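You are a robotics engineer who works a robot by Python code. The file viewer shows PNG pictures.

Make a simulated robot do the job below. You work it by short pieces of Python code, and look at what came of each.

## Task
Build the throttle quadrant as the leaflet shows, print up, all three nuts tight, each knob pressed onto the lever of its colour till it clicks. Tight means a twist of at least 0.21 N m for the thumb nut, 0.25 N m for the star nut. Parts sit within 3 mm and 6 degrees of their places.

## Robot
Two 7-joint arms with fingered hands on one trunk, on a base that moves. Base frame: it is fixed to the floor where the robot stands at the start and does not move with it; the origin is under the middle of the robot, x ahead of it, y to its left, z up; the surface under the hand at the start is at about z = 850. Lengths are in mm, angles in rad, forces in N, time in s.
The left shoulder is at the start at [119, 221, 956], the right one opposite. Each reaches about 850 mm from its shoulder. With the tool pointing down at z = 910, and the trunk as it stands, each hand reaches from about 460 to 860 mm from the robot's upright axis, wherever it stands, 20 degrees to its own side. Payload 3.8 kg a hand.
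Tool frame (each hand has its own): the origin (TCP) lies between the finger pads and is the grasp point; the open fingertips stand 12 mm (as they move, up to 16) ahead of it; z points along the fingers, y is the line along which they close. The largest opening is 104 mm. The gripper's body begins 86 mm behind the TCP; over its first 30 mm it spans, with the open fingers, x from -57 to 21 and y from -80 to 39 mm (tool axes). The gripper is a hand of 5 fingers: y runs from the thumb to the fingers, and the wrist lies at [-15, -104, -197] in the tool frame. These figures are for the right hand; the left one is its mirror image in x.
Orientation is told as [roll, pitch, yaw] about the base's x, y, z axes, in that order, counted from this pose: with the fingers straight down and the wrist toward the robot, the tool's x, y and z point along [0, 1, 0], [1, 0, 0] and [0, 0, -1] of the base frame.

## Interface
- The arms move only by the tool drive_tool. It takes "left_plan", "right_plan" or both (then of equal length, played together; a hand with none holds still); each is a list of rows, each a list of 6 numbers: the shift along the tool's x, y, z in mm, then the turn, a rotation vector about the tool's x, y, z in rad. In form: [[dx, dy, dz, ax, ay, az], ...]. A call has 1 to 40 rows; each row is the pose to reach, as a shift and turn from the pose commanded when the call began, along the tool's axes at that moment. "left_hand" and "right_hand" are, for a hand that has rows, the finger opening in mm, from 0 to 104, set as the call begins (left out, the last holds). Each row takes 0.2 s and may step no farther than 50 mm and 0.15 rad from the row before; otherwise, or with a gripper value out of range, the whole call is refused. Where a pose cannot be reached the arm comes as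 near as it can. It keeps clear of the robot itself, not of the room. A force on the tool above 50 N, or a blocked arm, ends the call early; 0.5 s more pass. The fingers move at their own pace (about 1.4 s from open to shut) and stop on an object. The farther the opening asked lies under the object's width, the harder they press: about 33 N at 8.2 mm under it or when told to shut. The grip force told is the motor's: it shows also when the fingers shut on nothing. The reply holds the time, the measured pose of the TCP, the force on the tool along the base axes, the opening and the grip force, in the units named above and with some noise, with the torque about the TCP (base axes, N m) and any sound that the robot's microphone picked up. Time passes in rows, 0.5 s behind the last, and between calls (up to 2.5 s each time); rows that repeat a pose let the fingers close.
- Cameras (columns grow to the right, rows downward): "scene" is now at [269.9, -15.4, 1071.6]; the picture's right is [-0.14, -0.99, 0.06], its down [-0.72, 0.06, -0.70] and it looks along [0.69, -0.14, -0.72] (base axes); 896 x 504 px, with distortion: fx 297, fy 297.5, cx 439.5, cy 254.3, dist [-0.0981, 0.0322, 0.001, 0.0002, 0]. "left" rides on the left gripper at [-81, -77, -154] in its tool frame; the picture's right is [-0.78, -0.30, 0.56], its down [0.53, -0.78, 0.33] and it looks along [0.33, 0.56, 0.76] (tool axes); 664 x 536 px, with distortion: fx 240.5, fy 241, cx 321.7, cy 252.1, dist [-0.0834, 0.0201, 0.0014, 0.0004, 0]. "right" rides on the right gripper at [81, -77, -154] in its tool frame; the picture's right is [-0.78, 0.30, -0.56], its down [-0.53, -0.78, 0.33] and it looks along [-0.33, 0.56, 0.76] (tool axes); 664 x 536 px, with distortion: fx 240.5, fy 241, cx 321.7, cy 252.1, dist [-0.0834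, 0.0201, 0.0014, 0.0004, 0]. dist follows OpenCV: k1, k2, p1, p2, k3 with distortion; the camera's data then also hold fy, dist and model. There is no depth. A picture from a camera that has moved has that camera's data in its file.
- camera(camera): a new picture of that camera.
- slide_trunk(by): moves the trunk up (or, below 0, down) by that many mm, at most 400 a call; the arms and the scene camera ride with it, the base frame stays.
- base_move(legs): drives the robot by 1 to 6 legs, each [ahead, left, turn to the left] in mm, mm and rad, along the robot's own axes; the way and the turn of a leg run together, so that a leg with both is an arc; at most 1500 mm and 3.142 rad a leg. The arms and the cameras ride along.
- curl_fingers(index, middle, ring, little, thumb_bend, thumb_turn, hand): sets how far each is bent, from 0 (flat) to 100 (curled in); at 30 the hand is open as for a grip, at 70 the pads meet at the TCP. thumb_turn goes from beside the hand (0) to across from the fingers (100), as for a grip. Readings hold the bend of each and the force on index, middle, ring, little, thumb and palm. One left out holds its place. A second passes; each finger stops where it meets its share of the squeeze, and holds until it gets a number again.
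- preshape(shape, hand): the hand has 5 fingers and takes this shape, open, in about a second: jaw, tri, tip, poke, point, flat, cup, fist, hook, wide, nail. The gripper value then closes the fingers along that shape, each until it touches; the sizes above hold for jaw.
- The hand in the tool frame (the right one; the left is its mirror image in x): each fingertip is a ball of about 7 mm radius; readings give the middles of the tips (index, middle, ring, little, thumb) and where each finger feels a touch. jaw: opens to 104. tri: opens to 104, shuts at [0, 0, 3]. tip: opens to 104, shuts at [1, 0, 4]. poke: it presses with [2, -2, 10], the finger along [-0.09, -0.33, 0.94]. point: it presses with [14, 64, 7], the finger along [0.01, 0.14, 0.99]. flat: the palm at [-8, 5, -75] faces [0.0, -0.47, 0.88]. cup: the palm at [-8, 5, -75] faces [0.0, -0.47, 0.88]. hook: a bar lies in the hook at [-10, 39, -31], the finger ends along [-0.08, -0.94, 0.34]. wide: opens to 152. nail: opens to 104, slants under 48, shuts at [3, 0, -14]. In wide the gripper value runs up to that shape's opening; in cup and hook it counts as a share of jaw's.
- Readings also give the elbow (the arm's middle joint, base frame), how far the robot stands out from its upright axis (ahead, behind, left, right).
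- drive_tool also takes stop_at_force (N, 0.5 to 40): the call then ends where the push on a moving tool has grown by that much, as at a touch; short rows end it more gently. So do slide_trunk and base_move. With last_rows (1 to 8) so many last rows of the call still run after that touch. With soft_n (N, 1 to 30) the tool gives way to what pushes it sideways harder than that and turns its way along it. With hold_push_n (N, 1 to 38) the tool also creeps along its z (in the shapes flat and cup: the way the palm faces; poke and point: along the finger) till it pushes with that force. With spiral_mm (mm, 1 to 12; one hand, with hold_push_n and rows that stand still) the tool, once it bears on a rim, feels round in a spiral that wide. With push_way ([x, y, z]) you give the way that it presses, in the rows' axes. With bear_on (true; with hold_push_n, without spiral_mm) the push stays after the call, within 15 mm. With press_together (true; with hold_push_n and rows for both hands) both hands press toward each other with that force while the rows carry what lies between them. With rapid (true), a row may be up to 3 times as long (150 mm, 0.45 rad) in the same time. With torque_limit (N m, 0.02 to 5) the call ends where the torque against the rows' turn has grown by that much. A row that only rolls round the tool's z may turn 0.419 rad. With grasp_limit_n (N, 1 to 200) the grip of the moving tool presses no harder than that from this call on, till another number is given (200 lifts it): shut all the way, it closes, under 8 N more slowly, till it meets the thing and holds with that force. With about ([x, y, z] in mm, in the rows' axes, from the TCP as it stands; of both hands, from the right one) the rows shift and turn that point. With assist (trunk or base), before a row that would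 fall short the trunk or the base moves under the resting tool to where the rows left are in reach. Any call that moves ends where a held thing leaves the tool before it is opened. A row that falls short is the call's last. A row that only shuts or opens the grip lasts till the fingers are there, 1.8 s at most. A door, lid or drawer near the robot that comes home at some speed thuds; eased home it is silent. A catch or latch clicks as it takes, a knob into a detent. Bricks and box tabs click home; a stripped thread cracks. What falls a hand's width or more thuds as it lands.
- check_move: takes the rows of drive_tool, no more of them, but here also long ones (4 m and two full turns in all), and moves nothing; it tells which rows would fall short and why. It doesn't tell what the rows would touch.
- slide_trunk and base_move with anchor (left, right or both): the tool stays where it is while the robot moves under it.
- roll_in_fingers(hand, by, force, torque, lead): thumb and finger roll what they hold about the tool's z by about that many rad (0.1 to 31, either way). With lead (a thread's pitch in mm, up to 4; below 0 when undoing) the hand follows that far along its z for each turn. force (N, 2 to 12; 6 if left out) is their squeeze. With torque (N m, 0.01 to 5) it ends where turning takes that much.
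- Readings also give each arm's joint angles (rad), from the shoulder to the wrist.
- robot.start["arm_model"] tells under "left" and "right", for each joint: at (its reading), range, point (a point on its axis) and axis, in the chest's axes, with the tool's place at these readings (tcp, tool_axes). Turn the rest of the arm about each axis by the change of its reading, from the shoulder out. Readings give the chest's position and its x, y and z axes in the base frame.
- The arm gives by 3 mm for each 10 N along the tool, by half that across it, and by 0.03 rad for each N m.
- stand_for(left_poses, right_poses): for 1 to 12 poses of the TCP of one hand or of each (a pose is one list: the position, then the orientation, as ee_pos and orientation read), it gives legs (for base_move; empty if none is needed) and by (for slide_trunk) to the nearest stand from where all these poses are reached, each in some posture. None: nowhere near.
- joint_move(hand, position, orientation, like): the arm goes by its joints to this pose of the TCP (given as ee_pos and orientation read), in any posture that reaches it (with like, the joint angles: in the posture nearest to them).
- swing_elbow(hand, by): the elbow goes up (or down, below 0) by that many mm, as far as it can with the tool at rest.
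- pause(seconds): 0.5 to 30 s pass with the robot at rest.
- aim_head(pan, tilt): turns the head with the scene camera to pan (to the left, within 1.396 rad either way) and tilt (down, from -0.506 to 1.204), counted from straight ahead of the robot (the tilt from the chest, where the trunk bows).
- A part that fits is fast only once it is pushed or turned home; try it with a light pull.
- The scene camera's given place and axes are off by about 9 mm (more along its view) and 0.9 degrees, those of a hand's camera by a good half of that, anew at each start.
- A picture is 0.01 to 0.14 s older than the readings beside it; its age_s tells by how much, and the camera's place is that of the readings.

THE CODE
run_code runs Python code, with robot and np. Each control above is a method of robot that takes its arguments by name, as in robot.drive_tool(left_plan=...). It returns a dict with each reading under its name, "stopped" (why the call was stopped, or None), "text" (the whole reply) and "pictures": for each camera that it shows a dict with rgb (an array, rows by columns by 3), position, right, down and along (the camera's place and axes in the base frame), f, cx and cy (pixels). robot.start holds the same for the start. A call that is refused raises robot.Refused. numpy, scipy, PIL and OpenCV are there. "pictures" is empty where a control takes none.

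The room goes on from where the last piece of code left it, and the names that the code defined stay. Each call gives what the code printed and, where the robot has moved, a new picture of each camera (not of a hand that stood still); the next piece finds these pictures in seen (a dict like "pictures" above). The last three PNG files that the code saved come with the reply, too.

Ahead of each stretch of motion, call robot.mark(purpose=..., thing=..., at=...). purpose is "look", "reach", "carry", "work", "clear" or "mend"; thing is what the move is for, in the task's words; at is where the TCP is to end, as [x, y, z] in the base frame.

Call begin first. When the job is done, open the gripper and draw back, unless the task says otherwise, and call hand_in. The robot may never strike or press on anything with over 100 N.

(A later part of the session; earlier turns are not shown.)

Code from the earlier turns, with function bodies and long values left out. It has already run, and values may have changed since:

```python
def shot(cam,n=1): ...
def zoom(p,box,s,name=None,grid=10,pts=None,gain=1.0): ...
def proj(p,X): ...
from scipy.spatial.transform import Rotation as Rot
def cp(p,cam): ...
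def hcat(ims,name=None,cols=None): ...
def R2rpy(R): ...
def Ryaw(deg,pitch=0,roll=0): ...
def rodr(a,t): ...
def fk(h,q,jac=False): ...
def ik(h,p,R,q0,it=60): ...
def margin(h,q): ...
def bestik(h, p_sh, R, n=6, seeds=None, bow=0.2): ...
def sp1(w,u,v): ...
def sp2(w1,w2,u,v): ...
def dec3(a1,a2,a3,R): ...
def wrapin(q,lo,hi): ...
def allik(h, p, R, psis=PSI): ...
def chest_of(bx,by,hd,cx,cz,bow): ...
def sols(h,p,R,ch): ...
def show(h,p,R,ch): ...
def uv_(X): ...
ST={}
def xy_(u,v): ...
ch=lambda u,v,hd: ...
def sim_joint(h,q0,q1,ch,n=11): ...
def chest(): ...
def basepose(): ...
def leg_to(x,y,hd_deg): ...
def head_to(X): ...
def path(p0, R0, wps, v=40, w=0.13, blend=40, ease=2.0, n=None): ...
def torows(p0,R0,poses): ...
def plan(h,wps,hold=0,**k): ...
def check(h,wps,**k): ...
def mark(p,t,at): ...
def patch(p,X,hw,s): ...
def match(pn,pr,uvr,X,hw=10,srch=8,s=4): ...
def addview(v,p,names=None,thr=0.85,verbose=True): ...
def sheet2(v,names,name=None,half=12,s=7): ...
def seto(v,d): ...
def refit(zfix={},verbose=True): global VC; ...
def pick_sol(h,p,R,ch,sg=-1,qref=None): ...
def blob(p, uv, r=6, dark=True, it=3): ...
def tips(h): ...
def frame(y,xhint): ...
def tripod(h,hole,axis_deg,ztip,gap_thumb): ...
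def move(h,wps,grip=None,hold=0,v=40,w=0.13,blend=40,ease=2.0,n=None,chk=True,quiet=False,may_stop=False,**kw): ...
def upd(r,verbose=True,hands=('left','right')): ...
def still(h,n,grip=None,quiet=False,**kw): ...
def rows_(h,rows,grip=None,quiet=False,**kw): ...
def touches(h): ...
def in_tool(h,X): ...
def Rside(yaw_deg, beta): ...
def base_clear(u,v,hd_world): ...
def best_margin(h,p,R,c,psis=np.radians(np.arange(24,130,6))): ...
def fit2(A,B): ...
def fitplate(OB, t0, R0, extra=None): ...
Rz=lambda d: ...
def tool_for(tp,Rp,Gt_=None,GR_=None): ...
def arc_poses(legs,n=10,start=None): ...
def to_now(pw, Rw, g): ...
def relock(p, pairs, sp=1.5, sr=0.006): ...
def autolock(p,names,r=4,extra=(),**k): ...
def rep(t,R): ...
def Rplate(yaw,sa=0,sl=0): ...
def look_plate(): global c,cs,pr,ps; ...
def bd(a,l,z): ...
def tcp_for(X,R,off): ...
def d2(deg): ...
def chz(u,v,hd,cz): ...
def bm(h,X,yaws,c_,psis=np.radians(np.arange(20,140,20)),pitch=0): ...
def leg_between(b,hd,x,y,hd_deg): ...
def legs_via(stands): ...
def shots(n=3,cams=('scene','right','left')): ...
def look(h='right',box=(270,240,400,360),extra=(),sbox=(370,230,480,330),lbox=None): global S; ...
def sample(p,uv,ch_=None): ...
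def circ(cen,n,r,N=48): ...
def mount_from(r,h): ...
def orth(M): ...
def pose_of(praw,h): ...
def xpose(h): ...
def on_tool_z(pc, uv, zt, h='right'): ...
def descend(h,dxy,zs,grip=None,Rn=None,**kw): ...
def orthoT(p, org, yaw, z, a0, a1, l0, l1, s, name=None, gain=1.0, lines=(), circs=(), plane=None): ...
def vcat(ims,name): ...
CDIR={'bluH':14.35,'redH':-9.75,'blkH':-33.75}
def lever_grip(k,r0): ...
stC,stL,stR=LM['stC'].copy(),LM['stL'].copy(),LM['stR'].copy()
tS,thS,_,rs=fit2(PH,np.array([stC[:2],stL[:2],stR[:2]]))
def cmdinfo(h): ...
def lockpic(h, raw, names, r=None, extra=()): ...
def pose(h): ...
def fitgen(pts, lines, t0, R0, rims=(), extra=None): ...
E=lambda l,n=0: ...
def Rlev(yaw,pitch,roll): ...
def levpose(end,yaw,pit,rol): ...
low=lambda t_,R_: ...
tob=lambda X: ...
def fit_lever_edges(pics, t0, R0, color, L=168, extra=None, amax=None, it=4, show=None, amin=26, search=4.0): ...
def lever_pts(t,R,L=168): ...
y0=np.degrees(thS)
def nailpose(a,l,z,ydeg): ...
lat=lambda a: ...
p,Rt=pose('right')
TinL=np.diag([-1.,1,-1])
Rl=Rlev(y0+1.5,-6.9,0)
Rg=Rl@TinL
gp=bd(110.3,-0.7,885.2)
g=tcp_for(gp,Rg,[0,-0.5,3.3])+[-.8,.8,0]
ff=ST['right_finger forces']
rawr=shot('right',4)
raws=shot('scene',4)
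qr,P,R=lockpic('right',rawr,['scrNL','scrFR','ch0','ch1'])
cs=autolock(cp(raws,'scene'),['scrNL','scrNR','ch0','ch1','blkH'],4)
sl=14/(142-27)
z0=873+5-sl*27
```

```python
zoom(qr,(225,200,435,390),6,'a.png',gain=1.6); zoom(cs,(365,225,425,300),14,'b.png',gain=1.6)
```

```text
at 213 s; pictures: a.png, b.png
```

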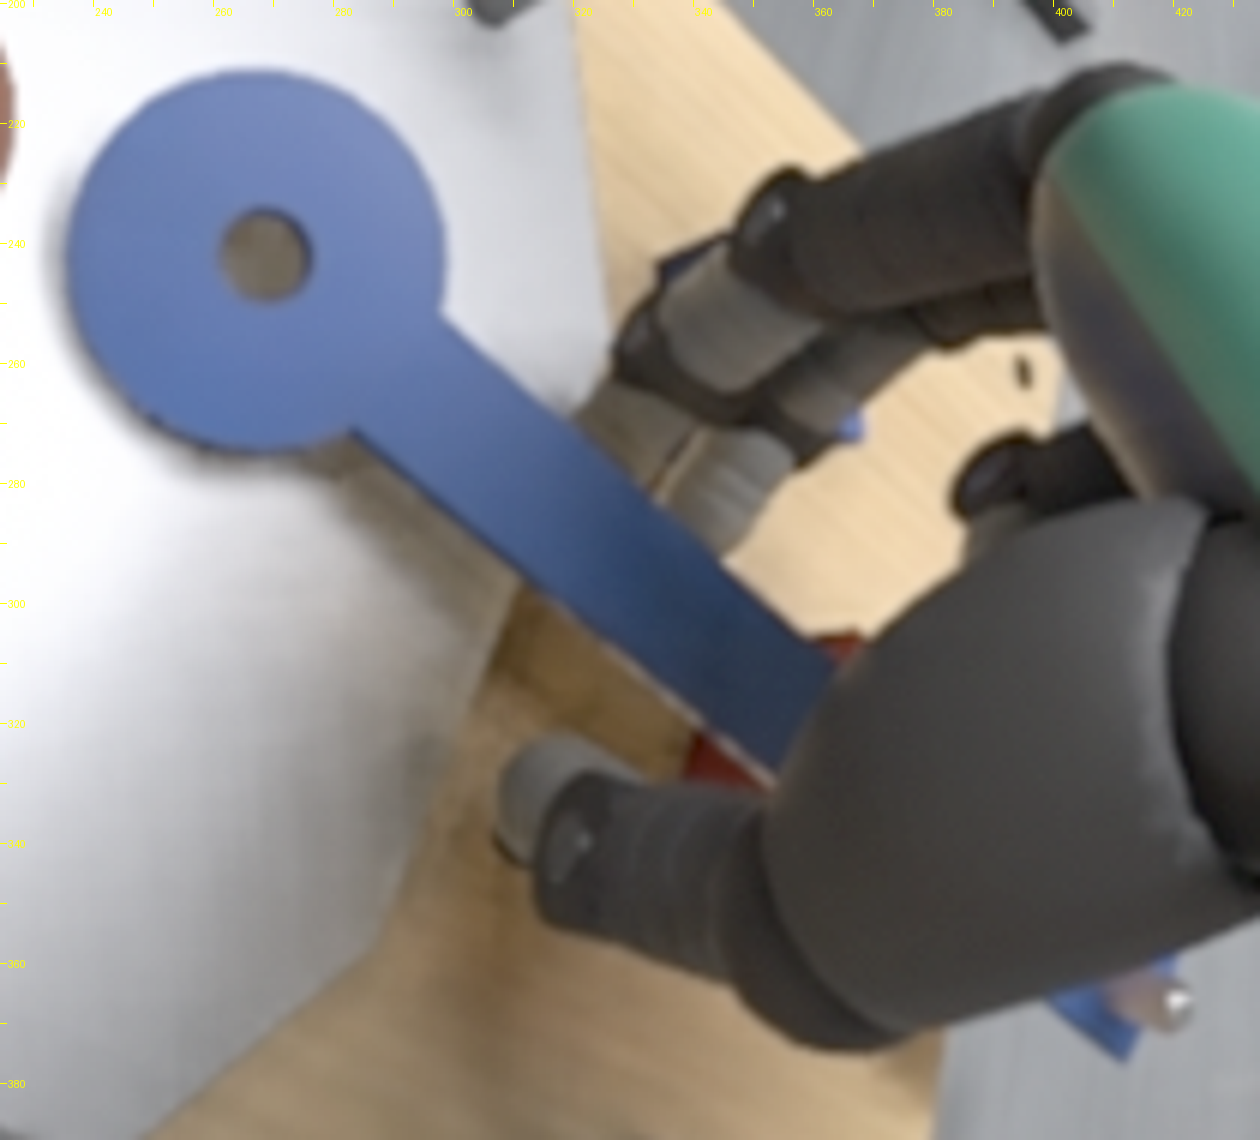

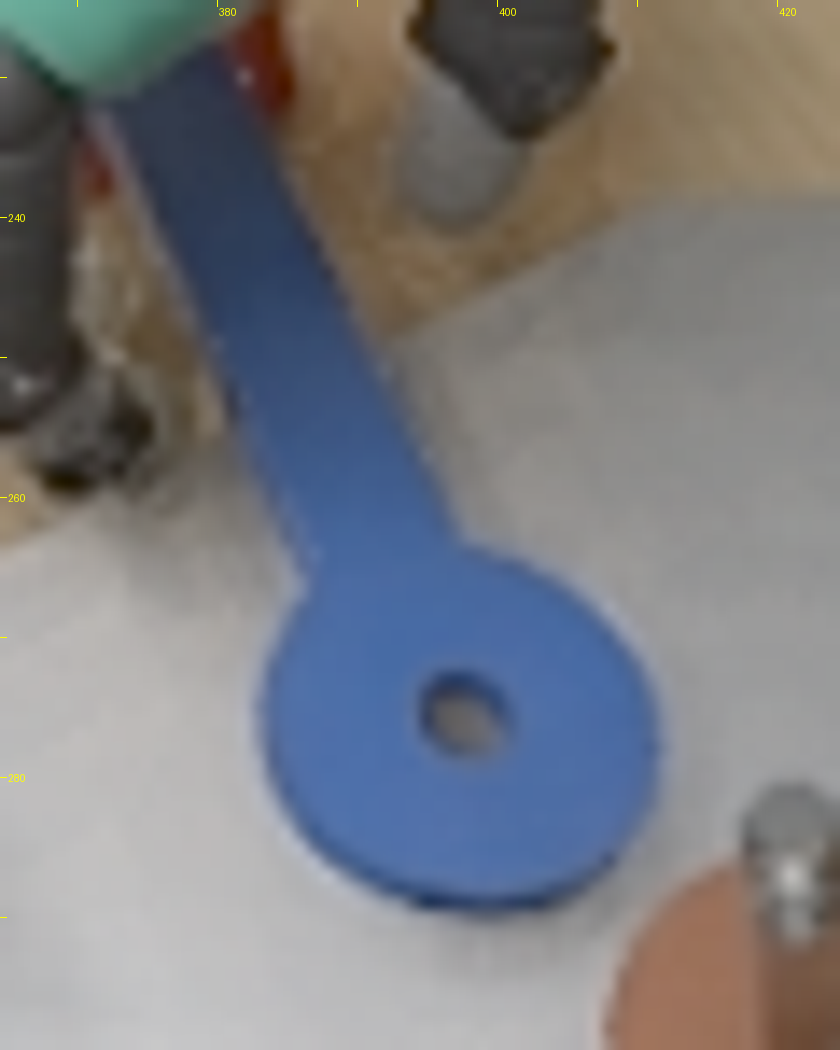

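```python
pts=[(qr,(0,0,0),(268.6,241.6),1),(cs,(0,0,0),(397.7,275.3),1.5),(qr,(168,-9,0),(412,376),.7),(qr,(20.1,9,0),(298,251.7),.7),(qr,(20.1,-9,0),(283.3,270.3),.7),(cs,(20.1,-9,0),(397.6,263.3),1)]
lines=[(qr,*E(9),(344.5,293),1),(qr,*E(9),(358,305),1),(qr,*E(-9),(341,318.5),1),(qr,*E(-9),(312,294),1),(cs,*E(-9),(390.5,248.5),1.5),(cs,*E(-9),(380,229),1.5)]
rims=[(qr,(0,0,0),22,uv,1.2) for uv in((267,210.7),(235.5,243),(298.7,243),(246,219),(290,219.5),(268,274.3))]+[(cs,(0,0,0),22,uv,1.) for uv in((411.8,278),(407,267.5),(400,287.8))]
tl,Rl,res=fitgen(pts,lines,bd(50,13,886),Rlev(y0-8,-6,20),rims)
print(tob(tl),Rot.from_matrix(Rl).as_euler('ZYX',degrees=True),res.round(1))
for TLx in (4,5,6):
    C=circ(tl-TLx*Rl[:,2],Rl[:,2],22); print(TLx,'lowest rim',C[:,2].min().round(1),'edges at cradle',[tob(tl+Rl@[94,l,-TLx]).round(1) for l in(9,-9)])
print('tips in lever',((P+cmdinfo('right')[2][[0,1,4]]@R.T-tl)@Rl).round(1))
zoom(qr,(225,200,435,390),5,'a.png',gain=1.6,pts=proj(qr,lever_pts(tl,Rl))); zoom(cs,(365,225,425,300),10,'b.png',gain=1.6,pts=proj(cs,lever_pts(tl,Rl)))
```

```text
[ 48.41  12.76 885.28] [-16.63  -5.81  18.72] [ 0.6  0.5  0.1  0.3 -1.  -0.4  0.4 -0.3 -0.   0.4  0.2 -0.   0.9  1.  -0.2 -0.6 -0.1 -1.4  0.   0.4 -0.7 -0.3  0.8 -0.  -0.2 -0.1 -1.2]
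4 lowest rim 874.2 edges at cradle [array([142.5,  11.1, 893.9]), array([141. ,  -5.9, 888.2])]
5 lowest rim 873.2 edges at cradle [array([142.7,  11.4, 893. ]), array([141.2,  -5.6, 887.2])]
6 lowest rim 872.3 edges at cradle [array([142.8,  11.7, 892. ]), array([141.3,  -5.3, 886.3])]
tips in lever [[ 50.6  12.5 -10.7]
 [ 68.1  14.  -11.1]
 [ 66.3 -30.1   4.3]]
at 213 s; pictures: scene, a.png, b.png
```

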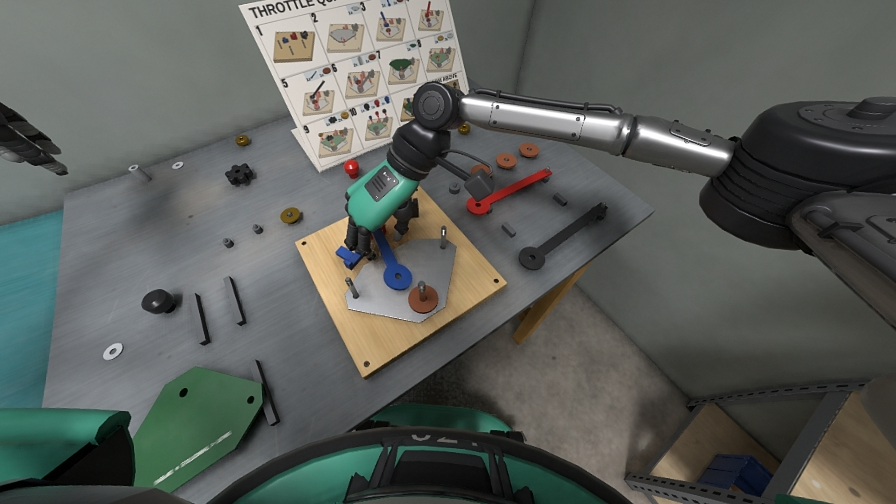

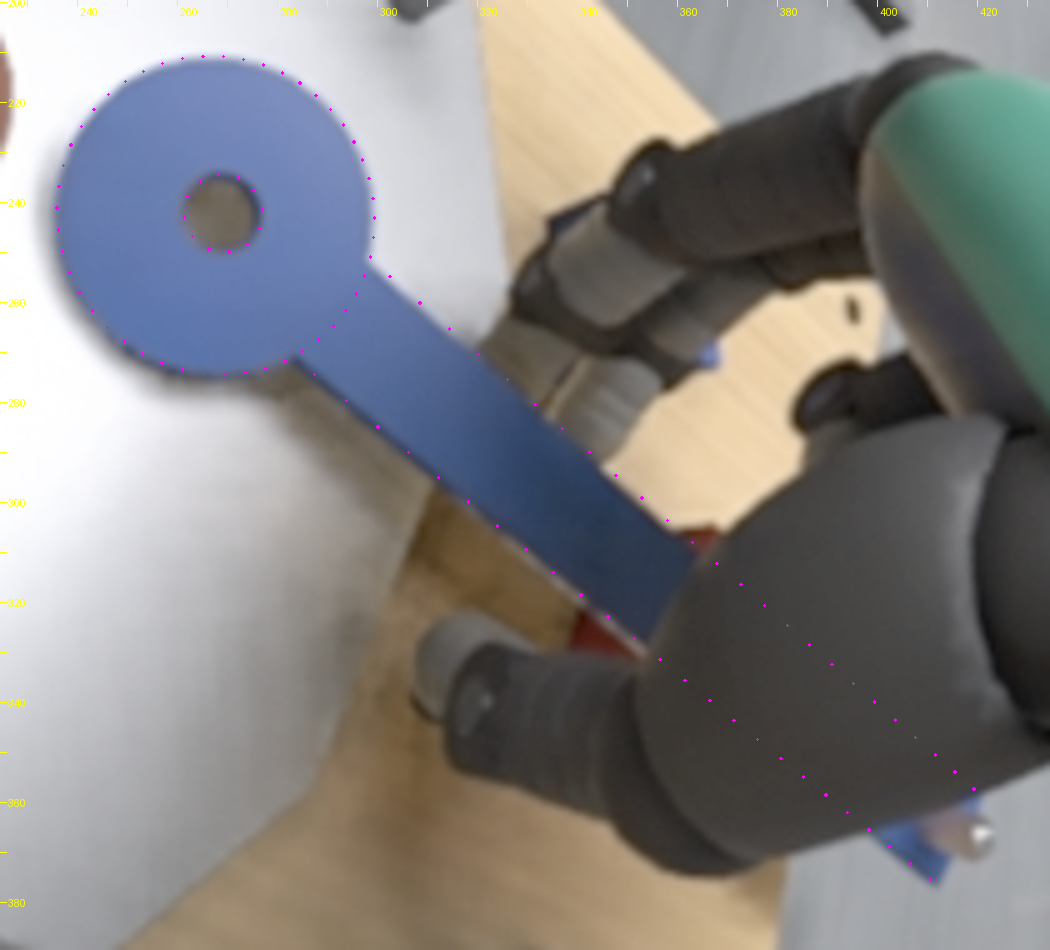

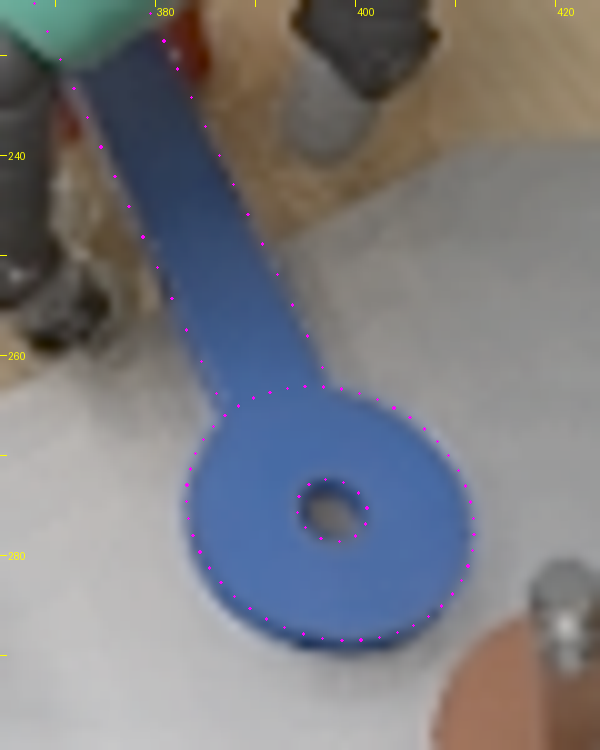

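```python
Rg=Rl@TinL; gp=tl+Rl@[61,0,-2.0]
pc,Rc=pose('right'); bias=P-pc; print('bias',bias)
g=tcp_for(gp,Rg,[0,-0.3,3.3])-np.clip(bias,-1.2,1.2); print(g,np.degrees(R2rpy(Rg)))
mark('reach','blue lever',g)
r=move('right',[(g,Rg)],n=6,hold=1)
rawr=shot('right',4); raws=shot('scene',4)
qr,P,R=lockpic('right',rawr,['scrNL','scrNR','scrFR','ch0','ch1']); cs=autolock(cp(raws,'scene'),['scrNL','scrNR','ch0','ch1','blkH'],4)
T=P+cmdinfo('right')[2][[0,1,4]]@R.T
print('tips in lever',((T-tl)@Rl).round(1))
zoom(qr,(225,200,435,390),6,'a.png',gain=1.6,pts=proj(qr,np.r_[lever_pts(tl,Rl),T])); zoom(cs,(365,225,425,300),12,'b.png',gain=1.6,pts=proj(cs,np.r_[lever_pts(tl,Rl),T]))
```

```text
bias [ 0.58 -1.68  0.37]
[432.16 -53.97 892.41] [ -6.14 -18.62  75.34]
t215.1 right [432.2 -53.  893.6] [ -6.3 -18.7  75.5] F [-0.9, 0.0, 0.5] T [-0.04, -0.02, 0.0] w 31.6 g 0.0 ff [0.0, 0.0, 0.0, 0.0, 0.1, 0.1] q [ 1.36  0.41 -1.48  1.55  2.16 -1.01 -1.34]
  >> right joints allow a turn about the tool's z of: [0.698, -2.094]
relock [ 0.6 -1.6 -1.2] [-0.04 -0.01  0.  ] res 0.26
relock [-0.3 -1.  -0.2] [ 0.04 -0.01  0.06] res 0.33
tips in lever [[ 52.   23.3  -2.3]
 [ 70.1  23.2  -2.4]
 [ 61.  -24.2  -1.5]]
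at 215 s; pictures: scene, right, a.png, b.png
```

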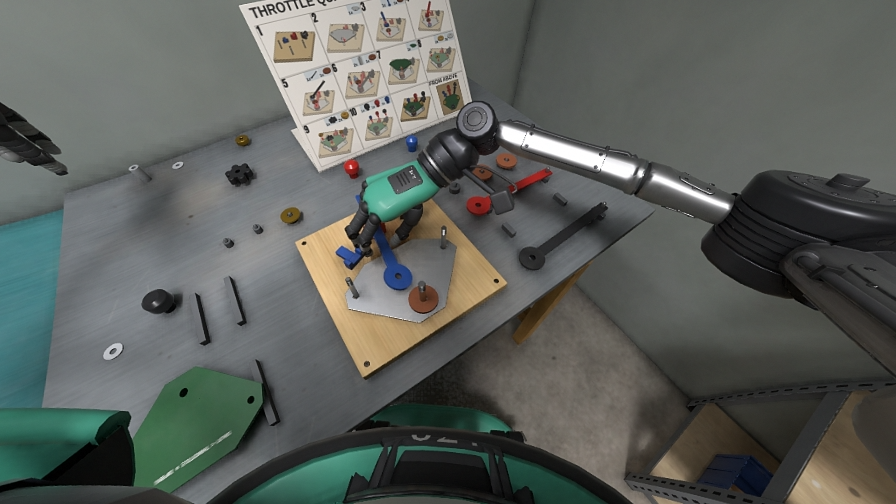

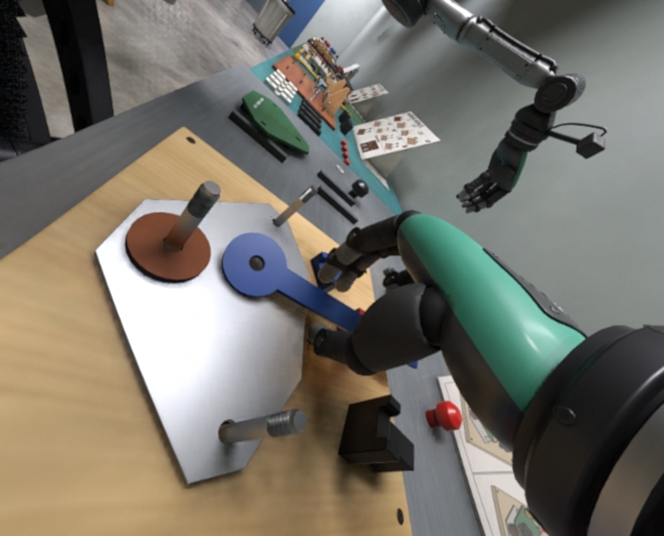

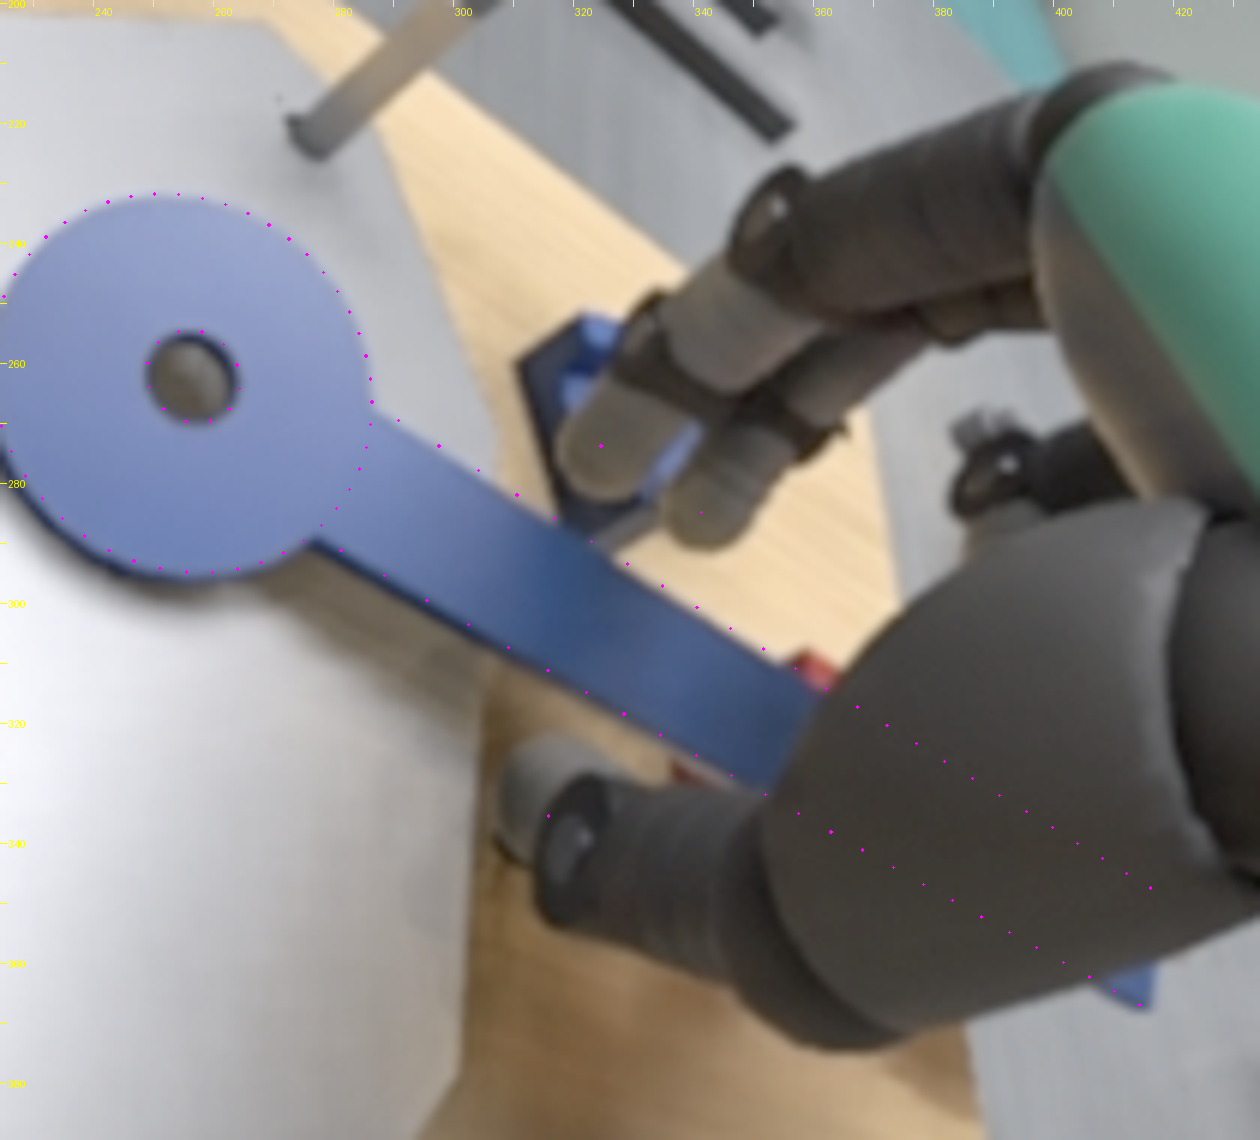

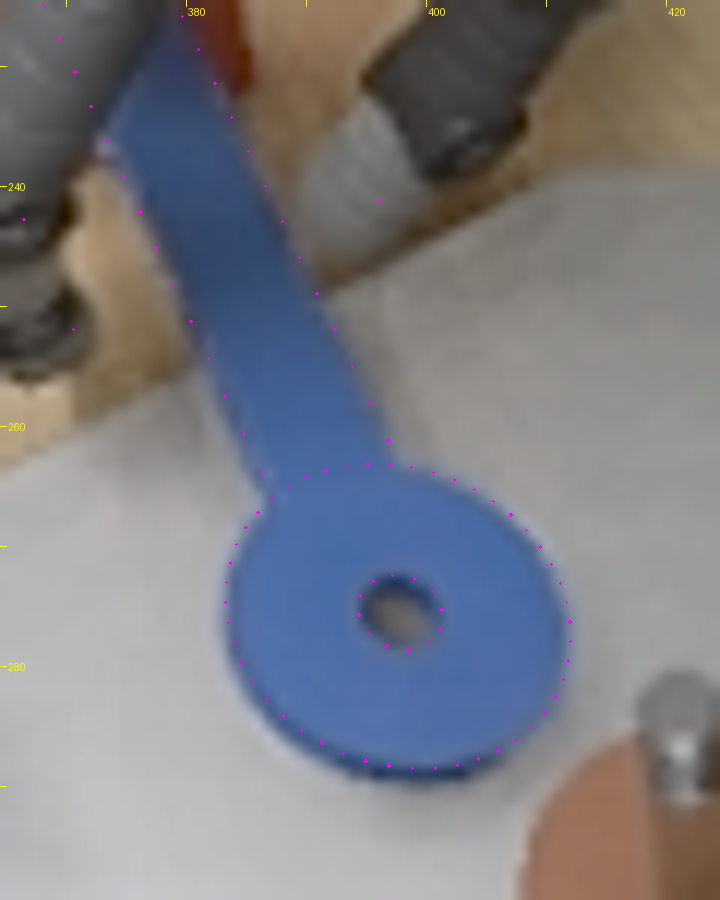

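```python
r=rows_('right',[[0,0,-0.4,0,0,0]]*6,grip=0,grasp_limit_n=5); print(cmdinfo('right')[2][[0,1,4]].round(1))
rawr=shot('right',4); raws=shot('scene',4)
qr,P,R=lockpic('right',rawr,['scrNL','scrNR','scrFR','ch0','ch1']); cs=autolock(cp(raws,'scene'),['scrNL','scrNR','ch0','ch1','blkH'],4)
zoom(qr,(225,200,435,390),6,'a.png',gain=1.6,pts=proj(qr,lever_pts(tl,Rl))); zoom(cs,(365,225,425,300),12,'b.png',gain=1.6,pts=proj(cs,lever_pts(tl,Rl)))
```

```text
t217.3 right [432.1 -53.  893.4] [ -6.3 -18.6  75.6] F [-0.3, 0.1, 0.0] T [0.0, -0.01, -0.02] w 11.6 g 5.4 ff [3.4, 2.0, 0.0, 0.0, 5.5, 0.0] q [ 1.36  0.41 -1.48  1.55  2.16 -1.01 -1.34]
  >> left_mean force: [0.07, 0.09, -0.18]
  >> right_mean force: [0.14, -0.05, 0.11]
  >> right_touch: [[7.6, 4.6, 3.0], [-7.2, 5.6, 2.6], -, -, [-0.6, -13.1, 3.7]]
  >> right joints allow a turn about the tool's z of: [0.698, -2.094]
[[  8.9  10.    4. ]
 [ -8.1  10.9   4.2]
 [ -0.3 -19.    3. ]]
relock [ 0.8 -1.7 -1.4] [-0.04 -0.01  0.  ] res 0.28
relock [-0.2 -1.  -0.2] [ 0.05 -0.01  0.06] res 0.33
at 217 s; pictures: scene, right, a.png, b.png
```

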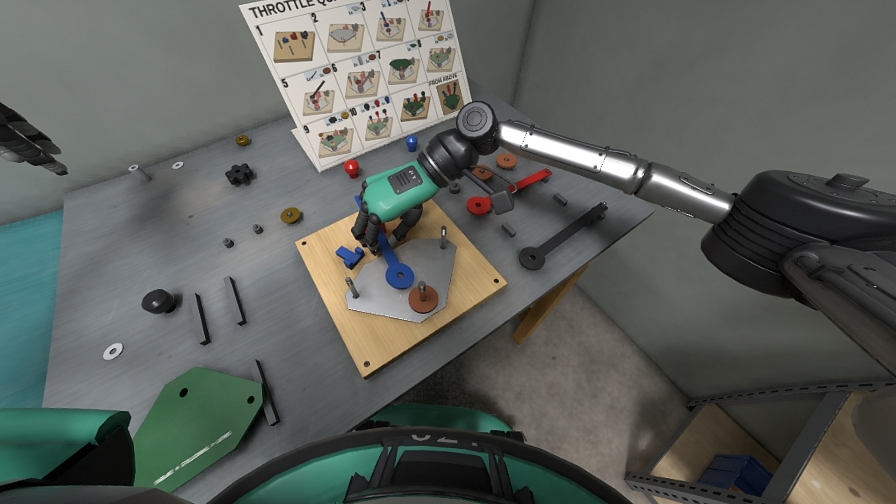

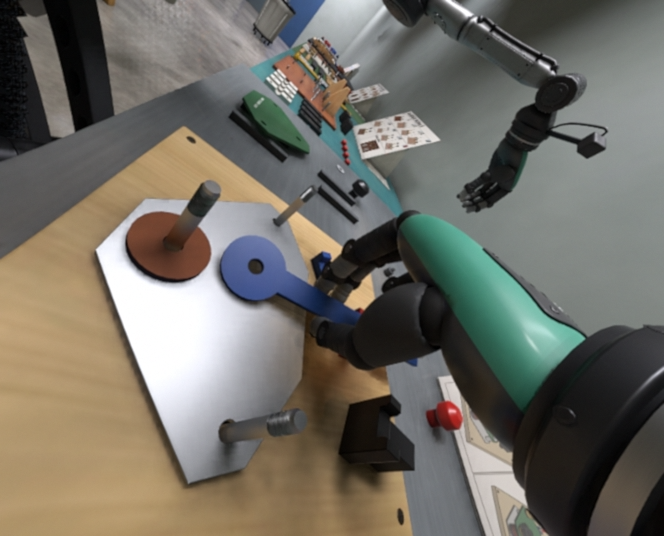

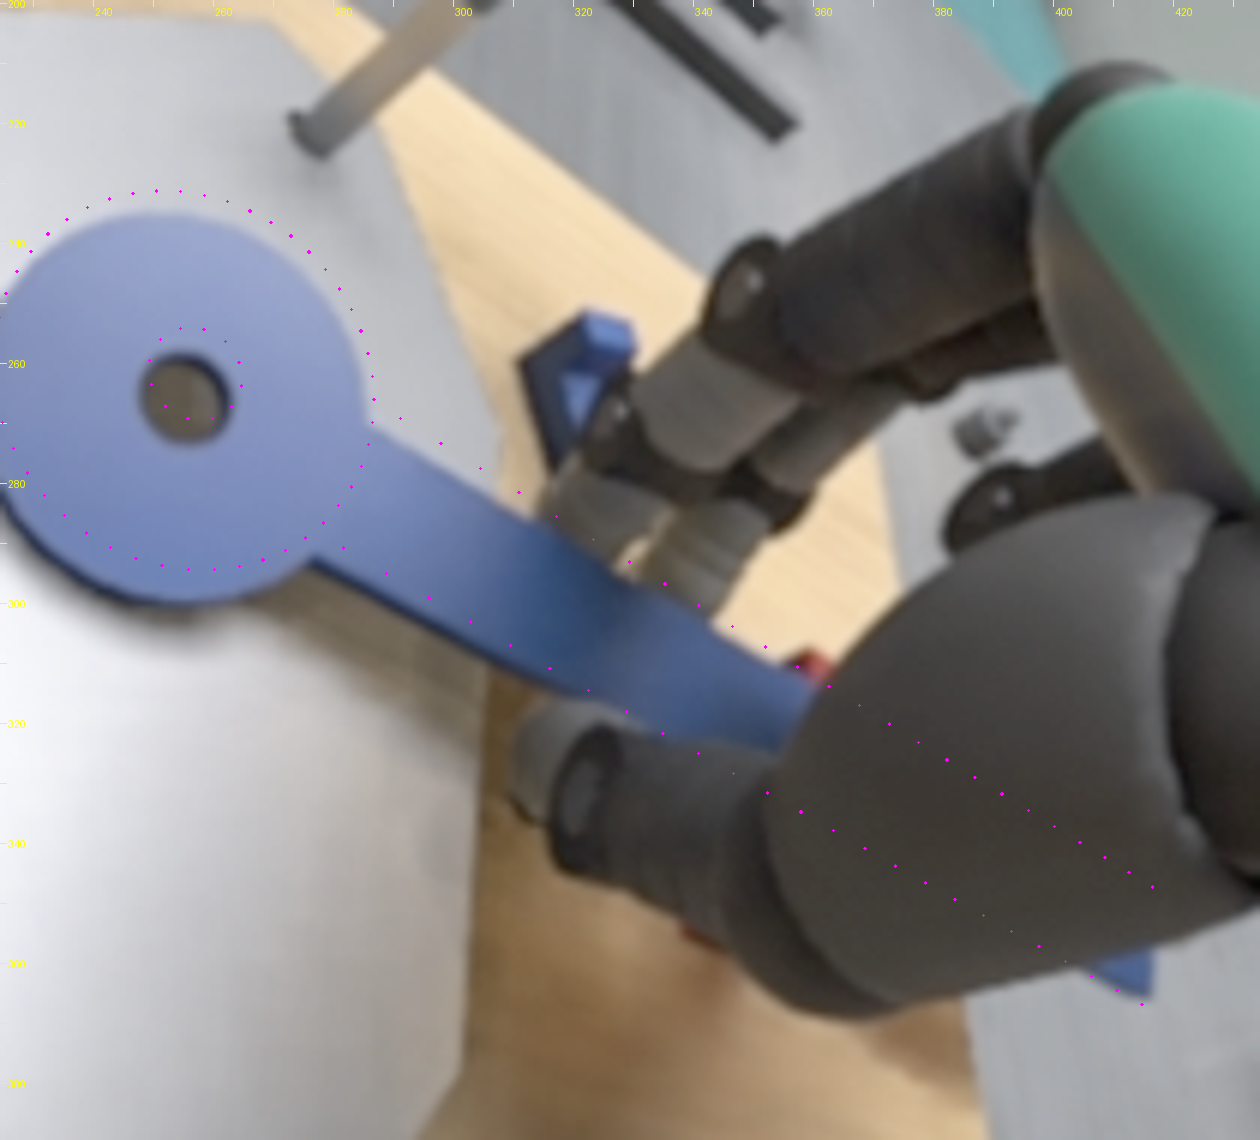

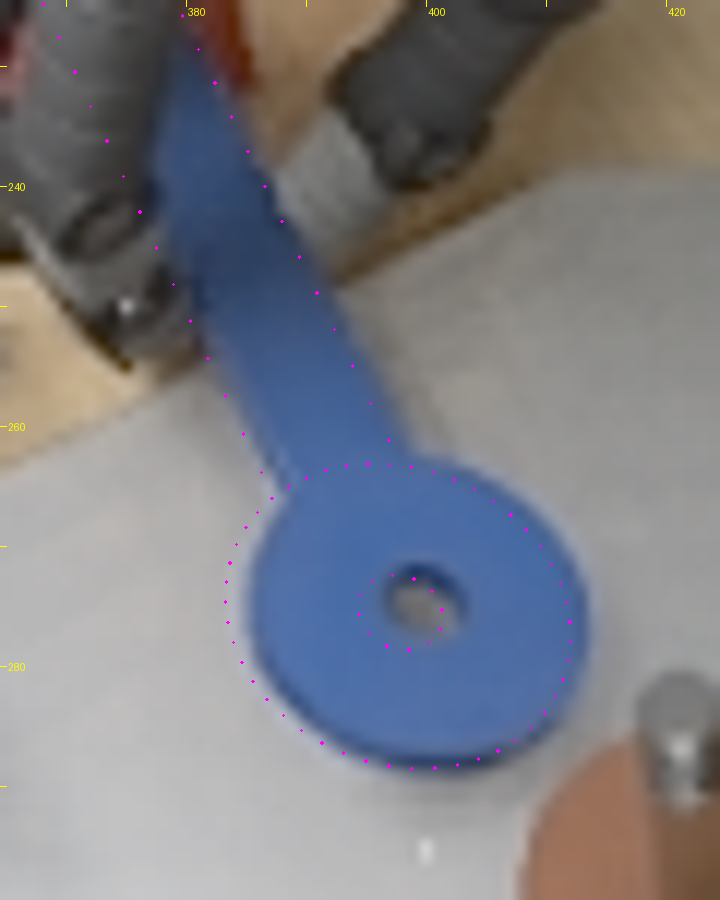

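```python
p,Rt=pose('right'); Rn=Ryaw(y0+90); mark('carry','blue lever',p+[0,0,26])
raw0=rawr
r=move('right',[(p+[0,0,10],Rt),(p+[0,0,26],Rn)],v=6,w=.05,blend=4,hold=1,may_stop=True)
rawr=shot('right',4); raws=shot('scene',4)
qr,P,R=lockpic('right',rawr,['scrNL','scrNR','scrFR','ch0','ch1']); cs=autolock(cp(raws,'scene'),['scrNL','scrNR','ch0','ch1','blkH'],4)
print(cmdinfo('right')[2][[0,1,4]].round(1))
zoom(qr,(215,220,435,390),6,'a.png',gain=1.6); zoom(cs,(350,190,440,300),9,'b.png',gain=1.6)
```

```text
t219.8 right [433.1 -53.  918. ] [ 0.1 -0.2 80.3] F [-0.4, 0.2, 0.0] T [-0.03, 0.01, 0.05] w 11.6 g 5.1 ff [3.2, 2.1, 0.0, 0.0, 5.3, 0.1] q [ 1.61  0.24 -1.59  1.48  2.07 -1.19 -1.12]
  >> right_touch: [[7.6, 5.5, 2.6], [-8.8, 5.0, 3.3], -, -, [1.1, -13.3, 3.2]]
  >> right joints allow a turn about the tool's z of: [3.665, -2.094]
relock [ 1.1 -0.9 -0.6] [-0.03 -0.01  0.  ] res 0.35
relock [-0.2 -0.8  0.1] [0.05 0.01 0.02] res 0.33
[[  9.    9.8   4.1]
 [ -8.2  10.8   4.1]
 [ -0.1 -19.1   3.1]]
at 220 s; pictures: scene, right, a.png, b.png
```

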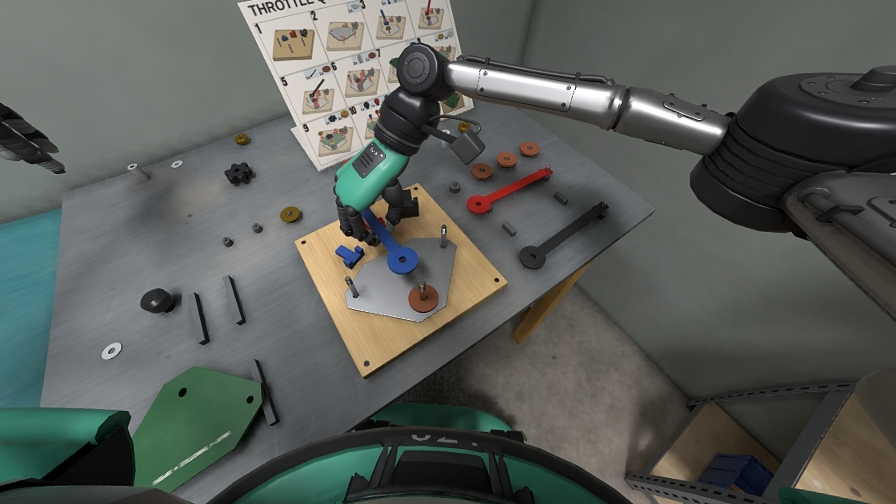

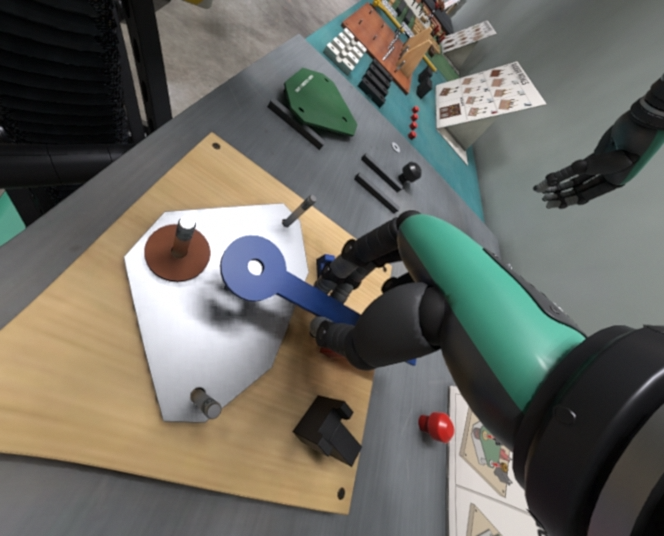

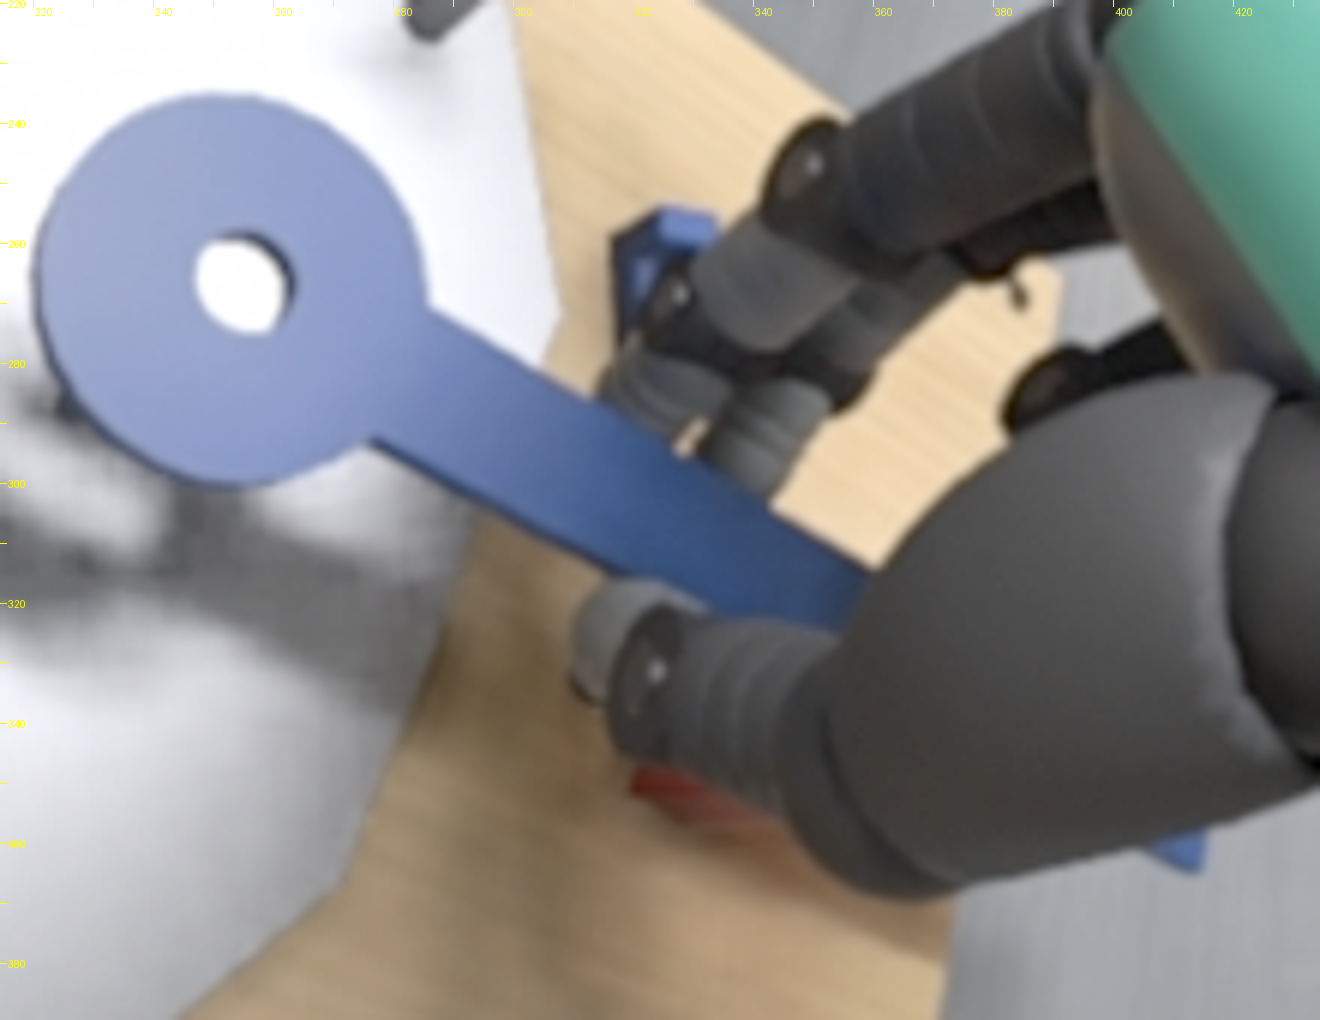

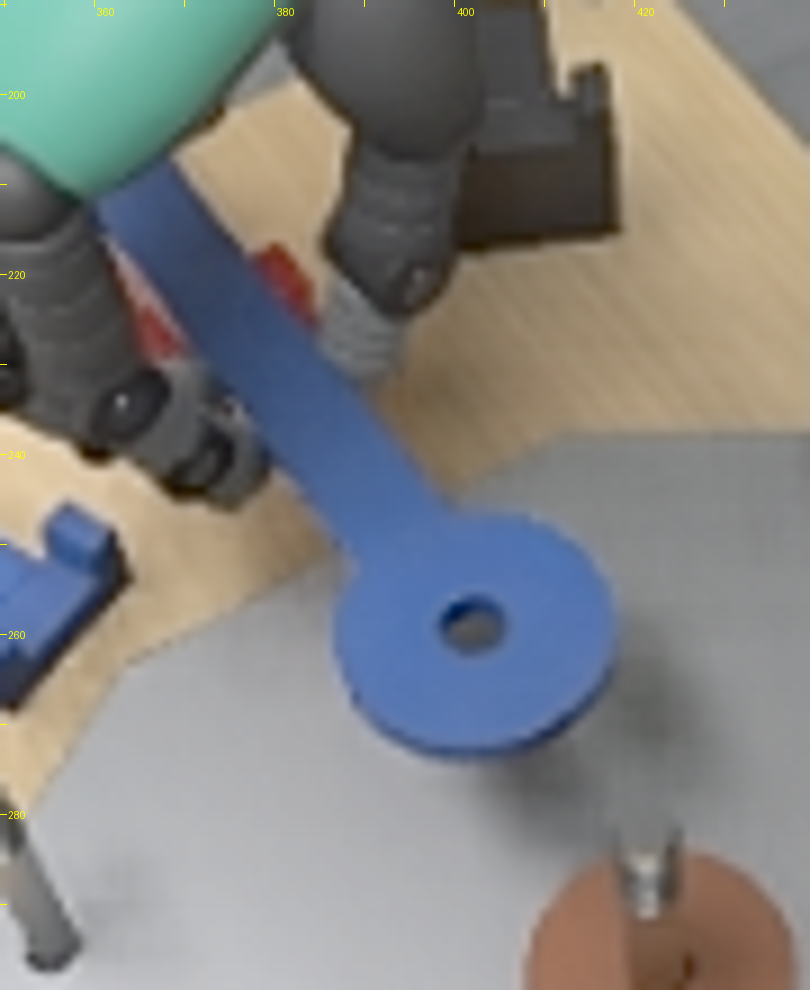

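```python
pts=[(qr,(0,0,0),(255.1,266.2),1.5),(cs,(0,0,0),(402,259.2),1.5),(qr,(168,-9,0),(414.8,364.5),.6),(qr,(20.1,9,0),(286,270.6),.7),(qr,(20.1,-9,0),(276.5,291.8),.7),(cs,(20.1,-9,0),(399.7,246.7),1)]
lines=[(qr,*E(9),(360,314.3),1),(qr,*E(9),(343.5,304.5),1),(qr,*E(-9),(318,313),1),(cs,*E(-9),(377,218.5),1.5),(cs,*E(-9),(369,208),1.5)]
rims=[(qr,(0,0,0),22,uv,1.2) for uv in((252,234.8),(220.7,262),(283.8,260),(230,243.5),(275,244),(252,300.2))]+[(cs,(0,0,0),22,uv,1.) for uv in((417.7,257.5),(405,246.2),(387.2,261),(401,272.7))]
tl,Rl,res=fitgen(pts,lines,bd(50,6,918),Rlev(y0,0,0),rims)
print(tob(tl),Rot.from_matrix(Rl).as_euler('ZYX',degrees=True),res.round(1))
print('tips in lever',((P+cmdinfo('right')[2][[0,1,4]]@R.T-tl)@Rl).round(1))
Gt=R.T@(tl-P); GR=R.T@Rl; print(Gt,GR, P-pose('right')[0])
zoom(qr,(215,220,435,390),5,'a.png',gain=1.6,pts=proj(qr,lever_pts(tl,Rl))); zoom(cs,(350,190,440,300),8,'b.png',gain=1.6,pts=proj(cs,lever_pts(tl,Rl)))
```

```text
[ 47.78   1.3  919.39] [-7.71  1.39 -0.48] [ 0.9 -0.1  0.5  0.  -0.7 -0.1 -0.2 -0.7  0.   0.3  0.5 -0.   0.9  0.8 -1.2 -0.7 -0.2  0.2  0.3 -0.1 -0.4  1.1  0.5 -0.3  0.5 -0.6 -0.1]
tips in lever [[ 52.3  11.7  -3.6]
 [ 69.6  12.1  -3.2]
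 [ 60.4 -17.5  -2.8]]
[60.78 -3.75 -0.79] [[-1.    0.04 -0.02]
 [ 0.04  1.    0.01]
 [ 0.02  0.01 -1.  ]] [ 0.65 -1.35 -0.46]
at 220 s; pictures: a.png, b.png
```

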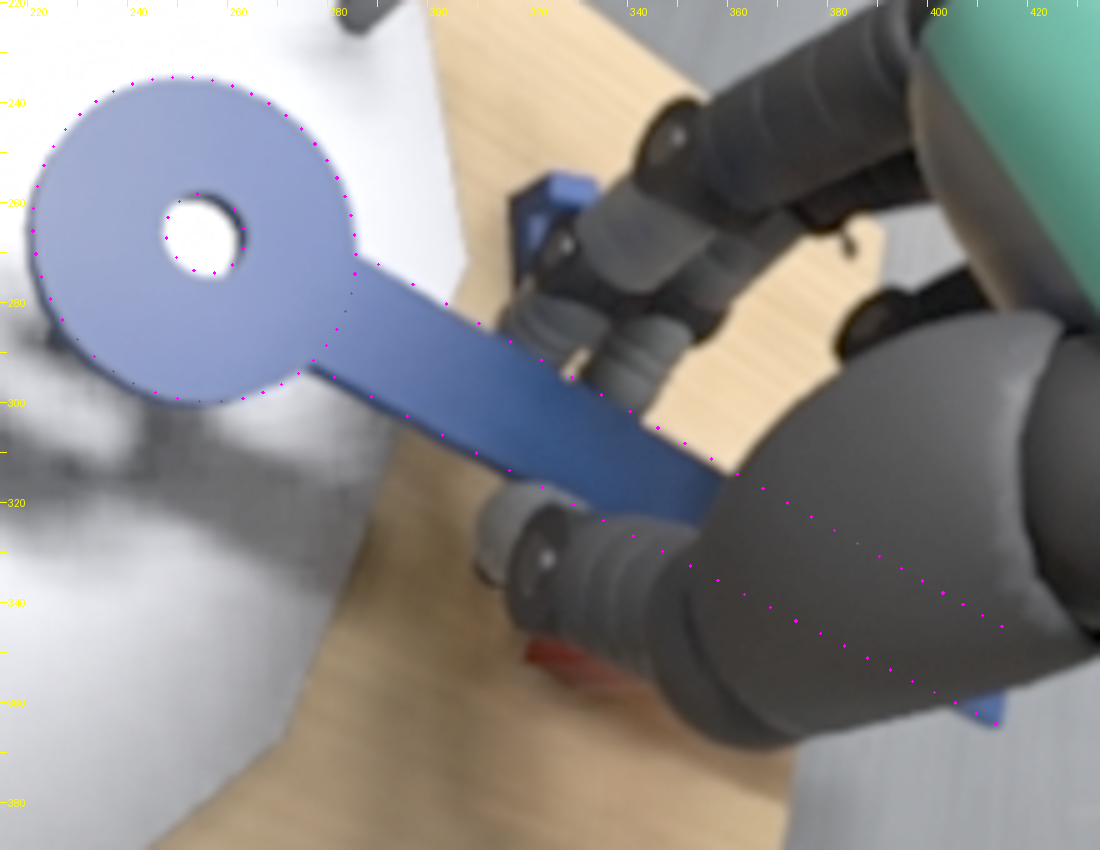

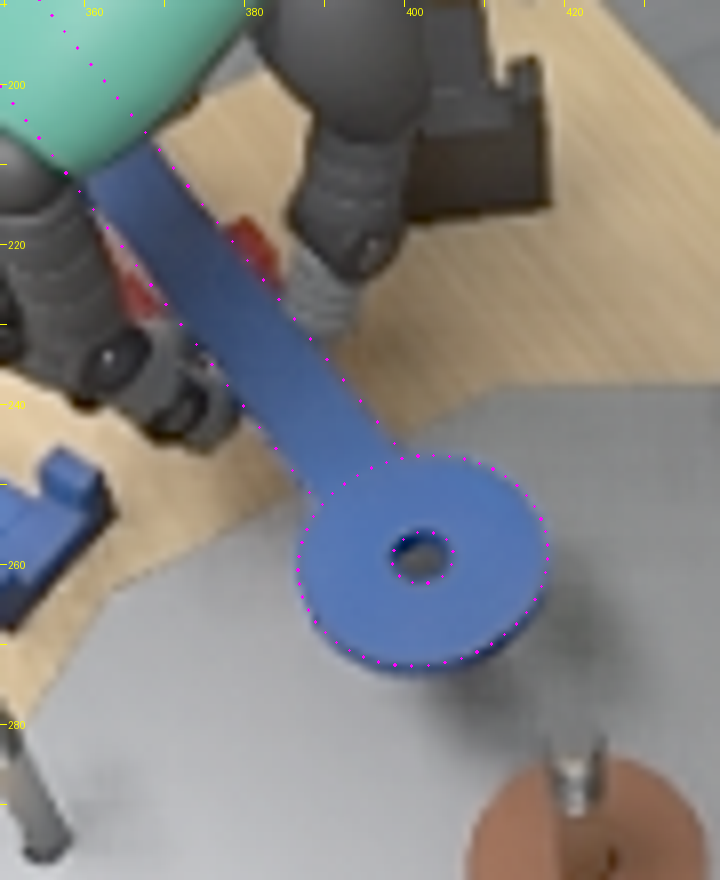

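```python
bias=P-pose('right')[0]
a,Ra=tool_for(stC+[0,0,5+6],Rlev(CDIR['bluH'],0,0)); a=a-bias; p,Rt=pose('right')
mark('carry','blue lever',a-[0,0,50])
r=move('right',[(p+[-4,1,24],Rt),(a+[0,0,6],Ra),(a,Ra)],v=14,w=.08,blend=10,hold=1,may_stop=True)
def lookl(L=168,box=(215,220,435,390),sbox=(380,240,460,320)):
    global qr,cs,P,R,tl,Rl
    rawr=shot('right',4); raws=shot('scene',4)
    qr,P,R=lockpic('right',rawr,['scrNL','scrNR','scrFR','ch0','ch1','blkH','gold']); cs=autolock(cp(raws,'scene'),['scrNL','scrNR','ch0','ch1'],4)
    tl,Rl=P+R@Gt,R@GR; print('hole-stud',(tl-stC).round(2),'yaw,pitch,roll',Rot.from_matrix(Rl).as_euler('ZYX',degrees=True).round(2),'true-cmd',(P-pose('right')[0]).round(2))
    n=np.array([0,0,1.]); Q=np.r_[lever_pts(tl,Rl,L),circ(stC,n,4,12)]
    zoom(qr,box,6,'a.png',gain=1.6,pts=proj(qr,Q)); zoom(cs,sbox,11,'b.png',gain=1.6,pts=proj(cs,Q))
lookl()
```

```text
t221.9 right [383.8 -23.1 936.7] [ -1.   -0.9 102.3] F [-0.3, -0.1, -0.8] T [-0.02, 0.02, 0.01] w 11.6 g 5.5 ff [3.2, 2.1, 0.0, 0.0, 5.4, 0.0] q [ 1.62  0.24 -1.57  1.6   2.13 -1.36 -1.34]
  >> right_touch: [[7.9, 4.7, 2.7], [-7.8, 5.4, 2.3], -, -, [-0.6, -12.9, 2.8]]
  >> right joints allow a turn about the tool's z of: [3.84, -1.92]
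relock [ 1.8 -1.9 -0.1] [-0.02 -0.01 -0.  ] res 0.22
relock [-0.4 -0.6  0.4] [-0.03  0.    0.07] res 0.3
hole-stud [ 1.02 -0.07 12.51] yaw,pitch,roll [14.18  0.18  0.1 ] true-cmd [ 1.72 -1.68  1.06]
at 222 s; pictures: scene, right, a.png, b.png
```

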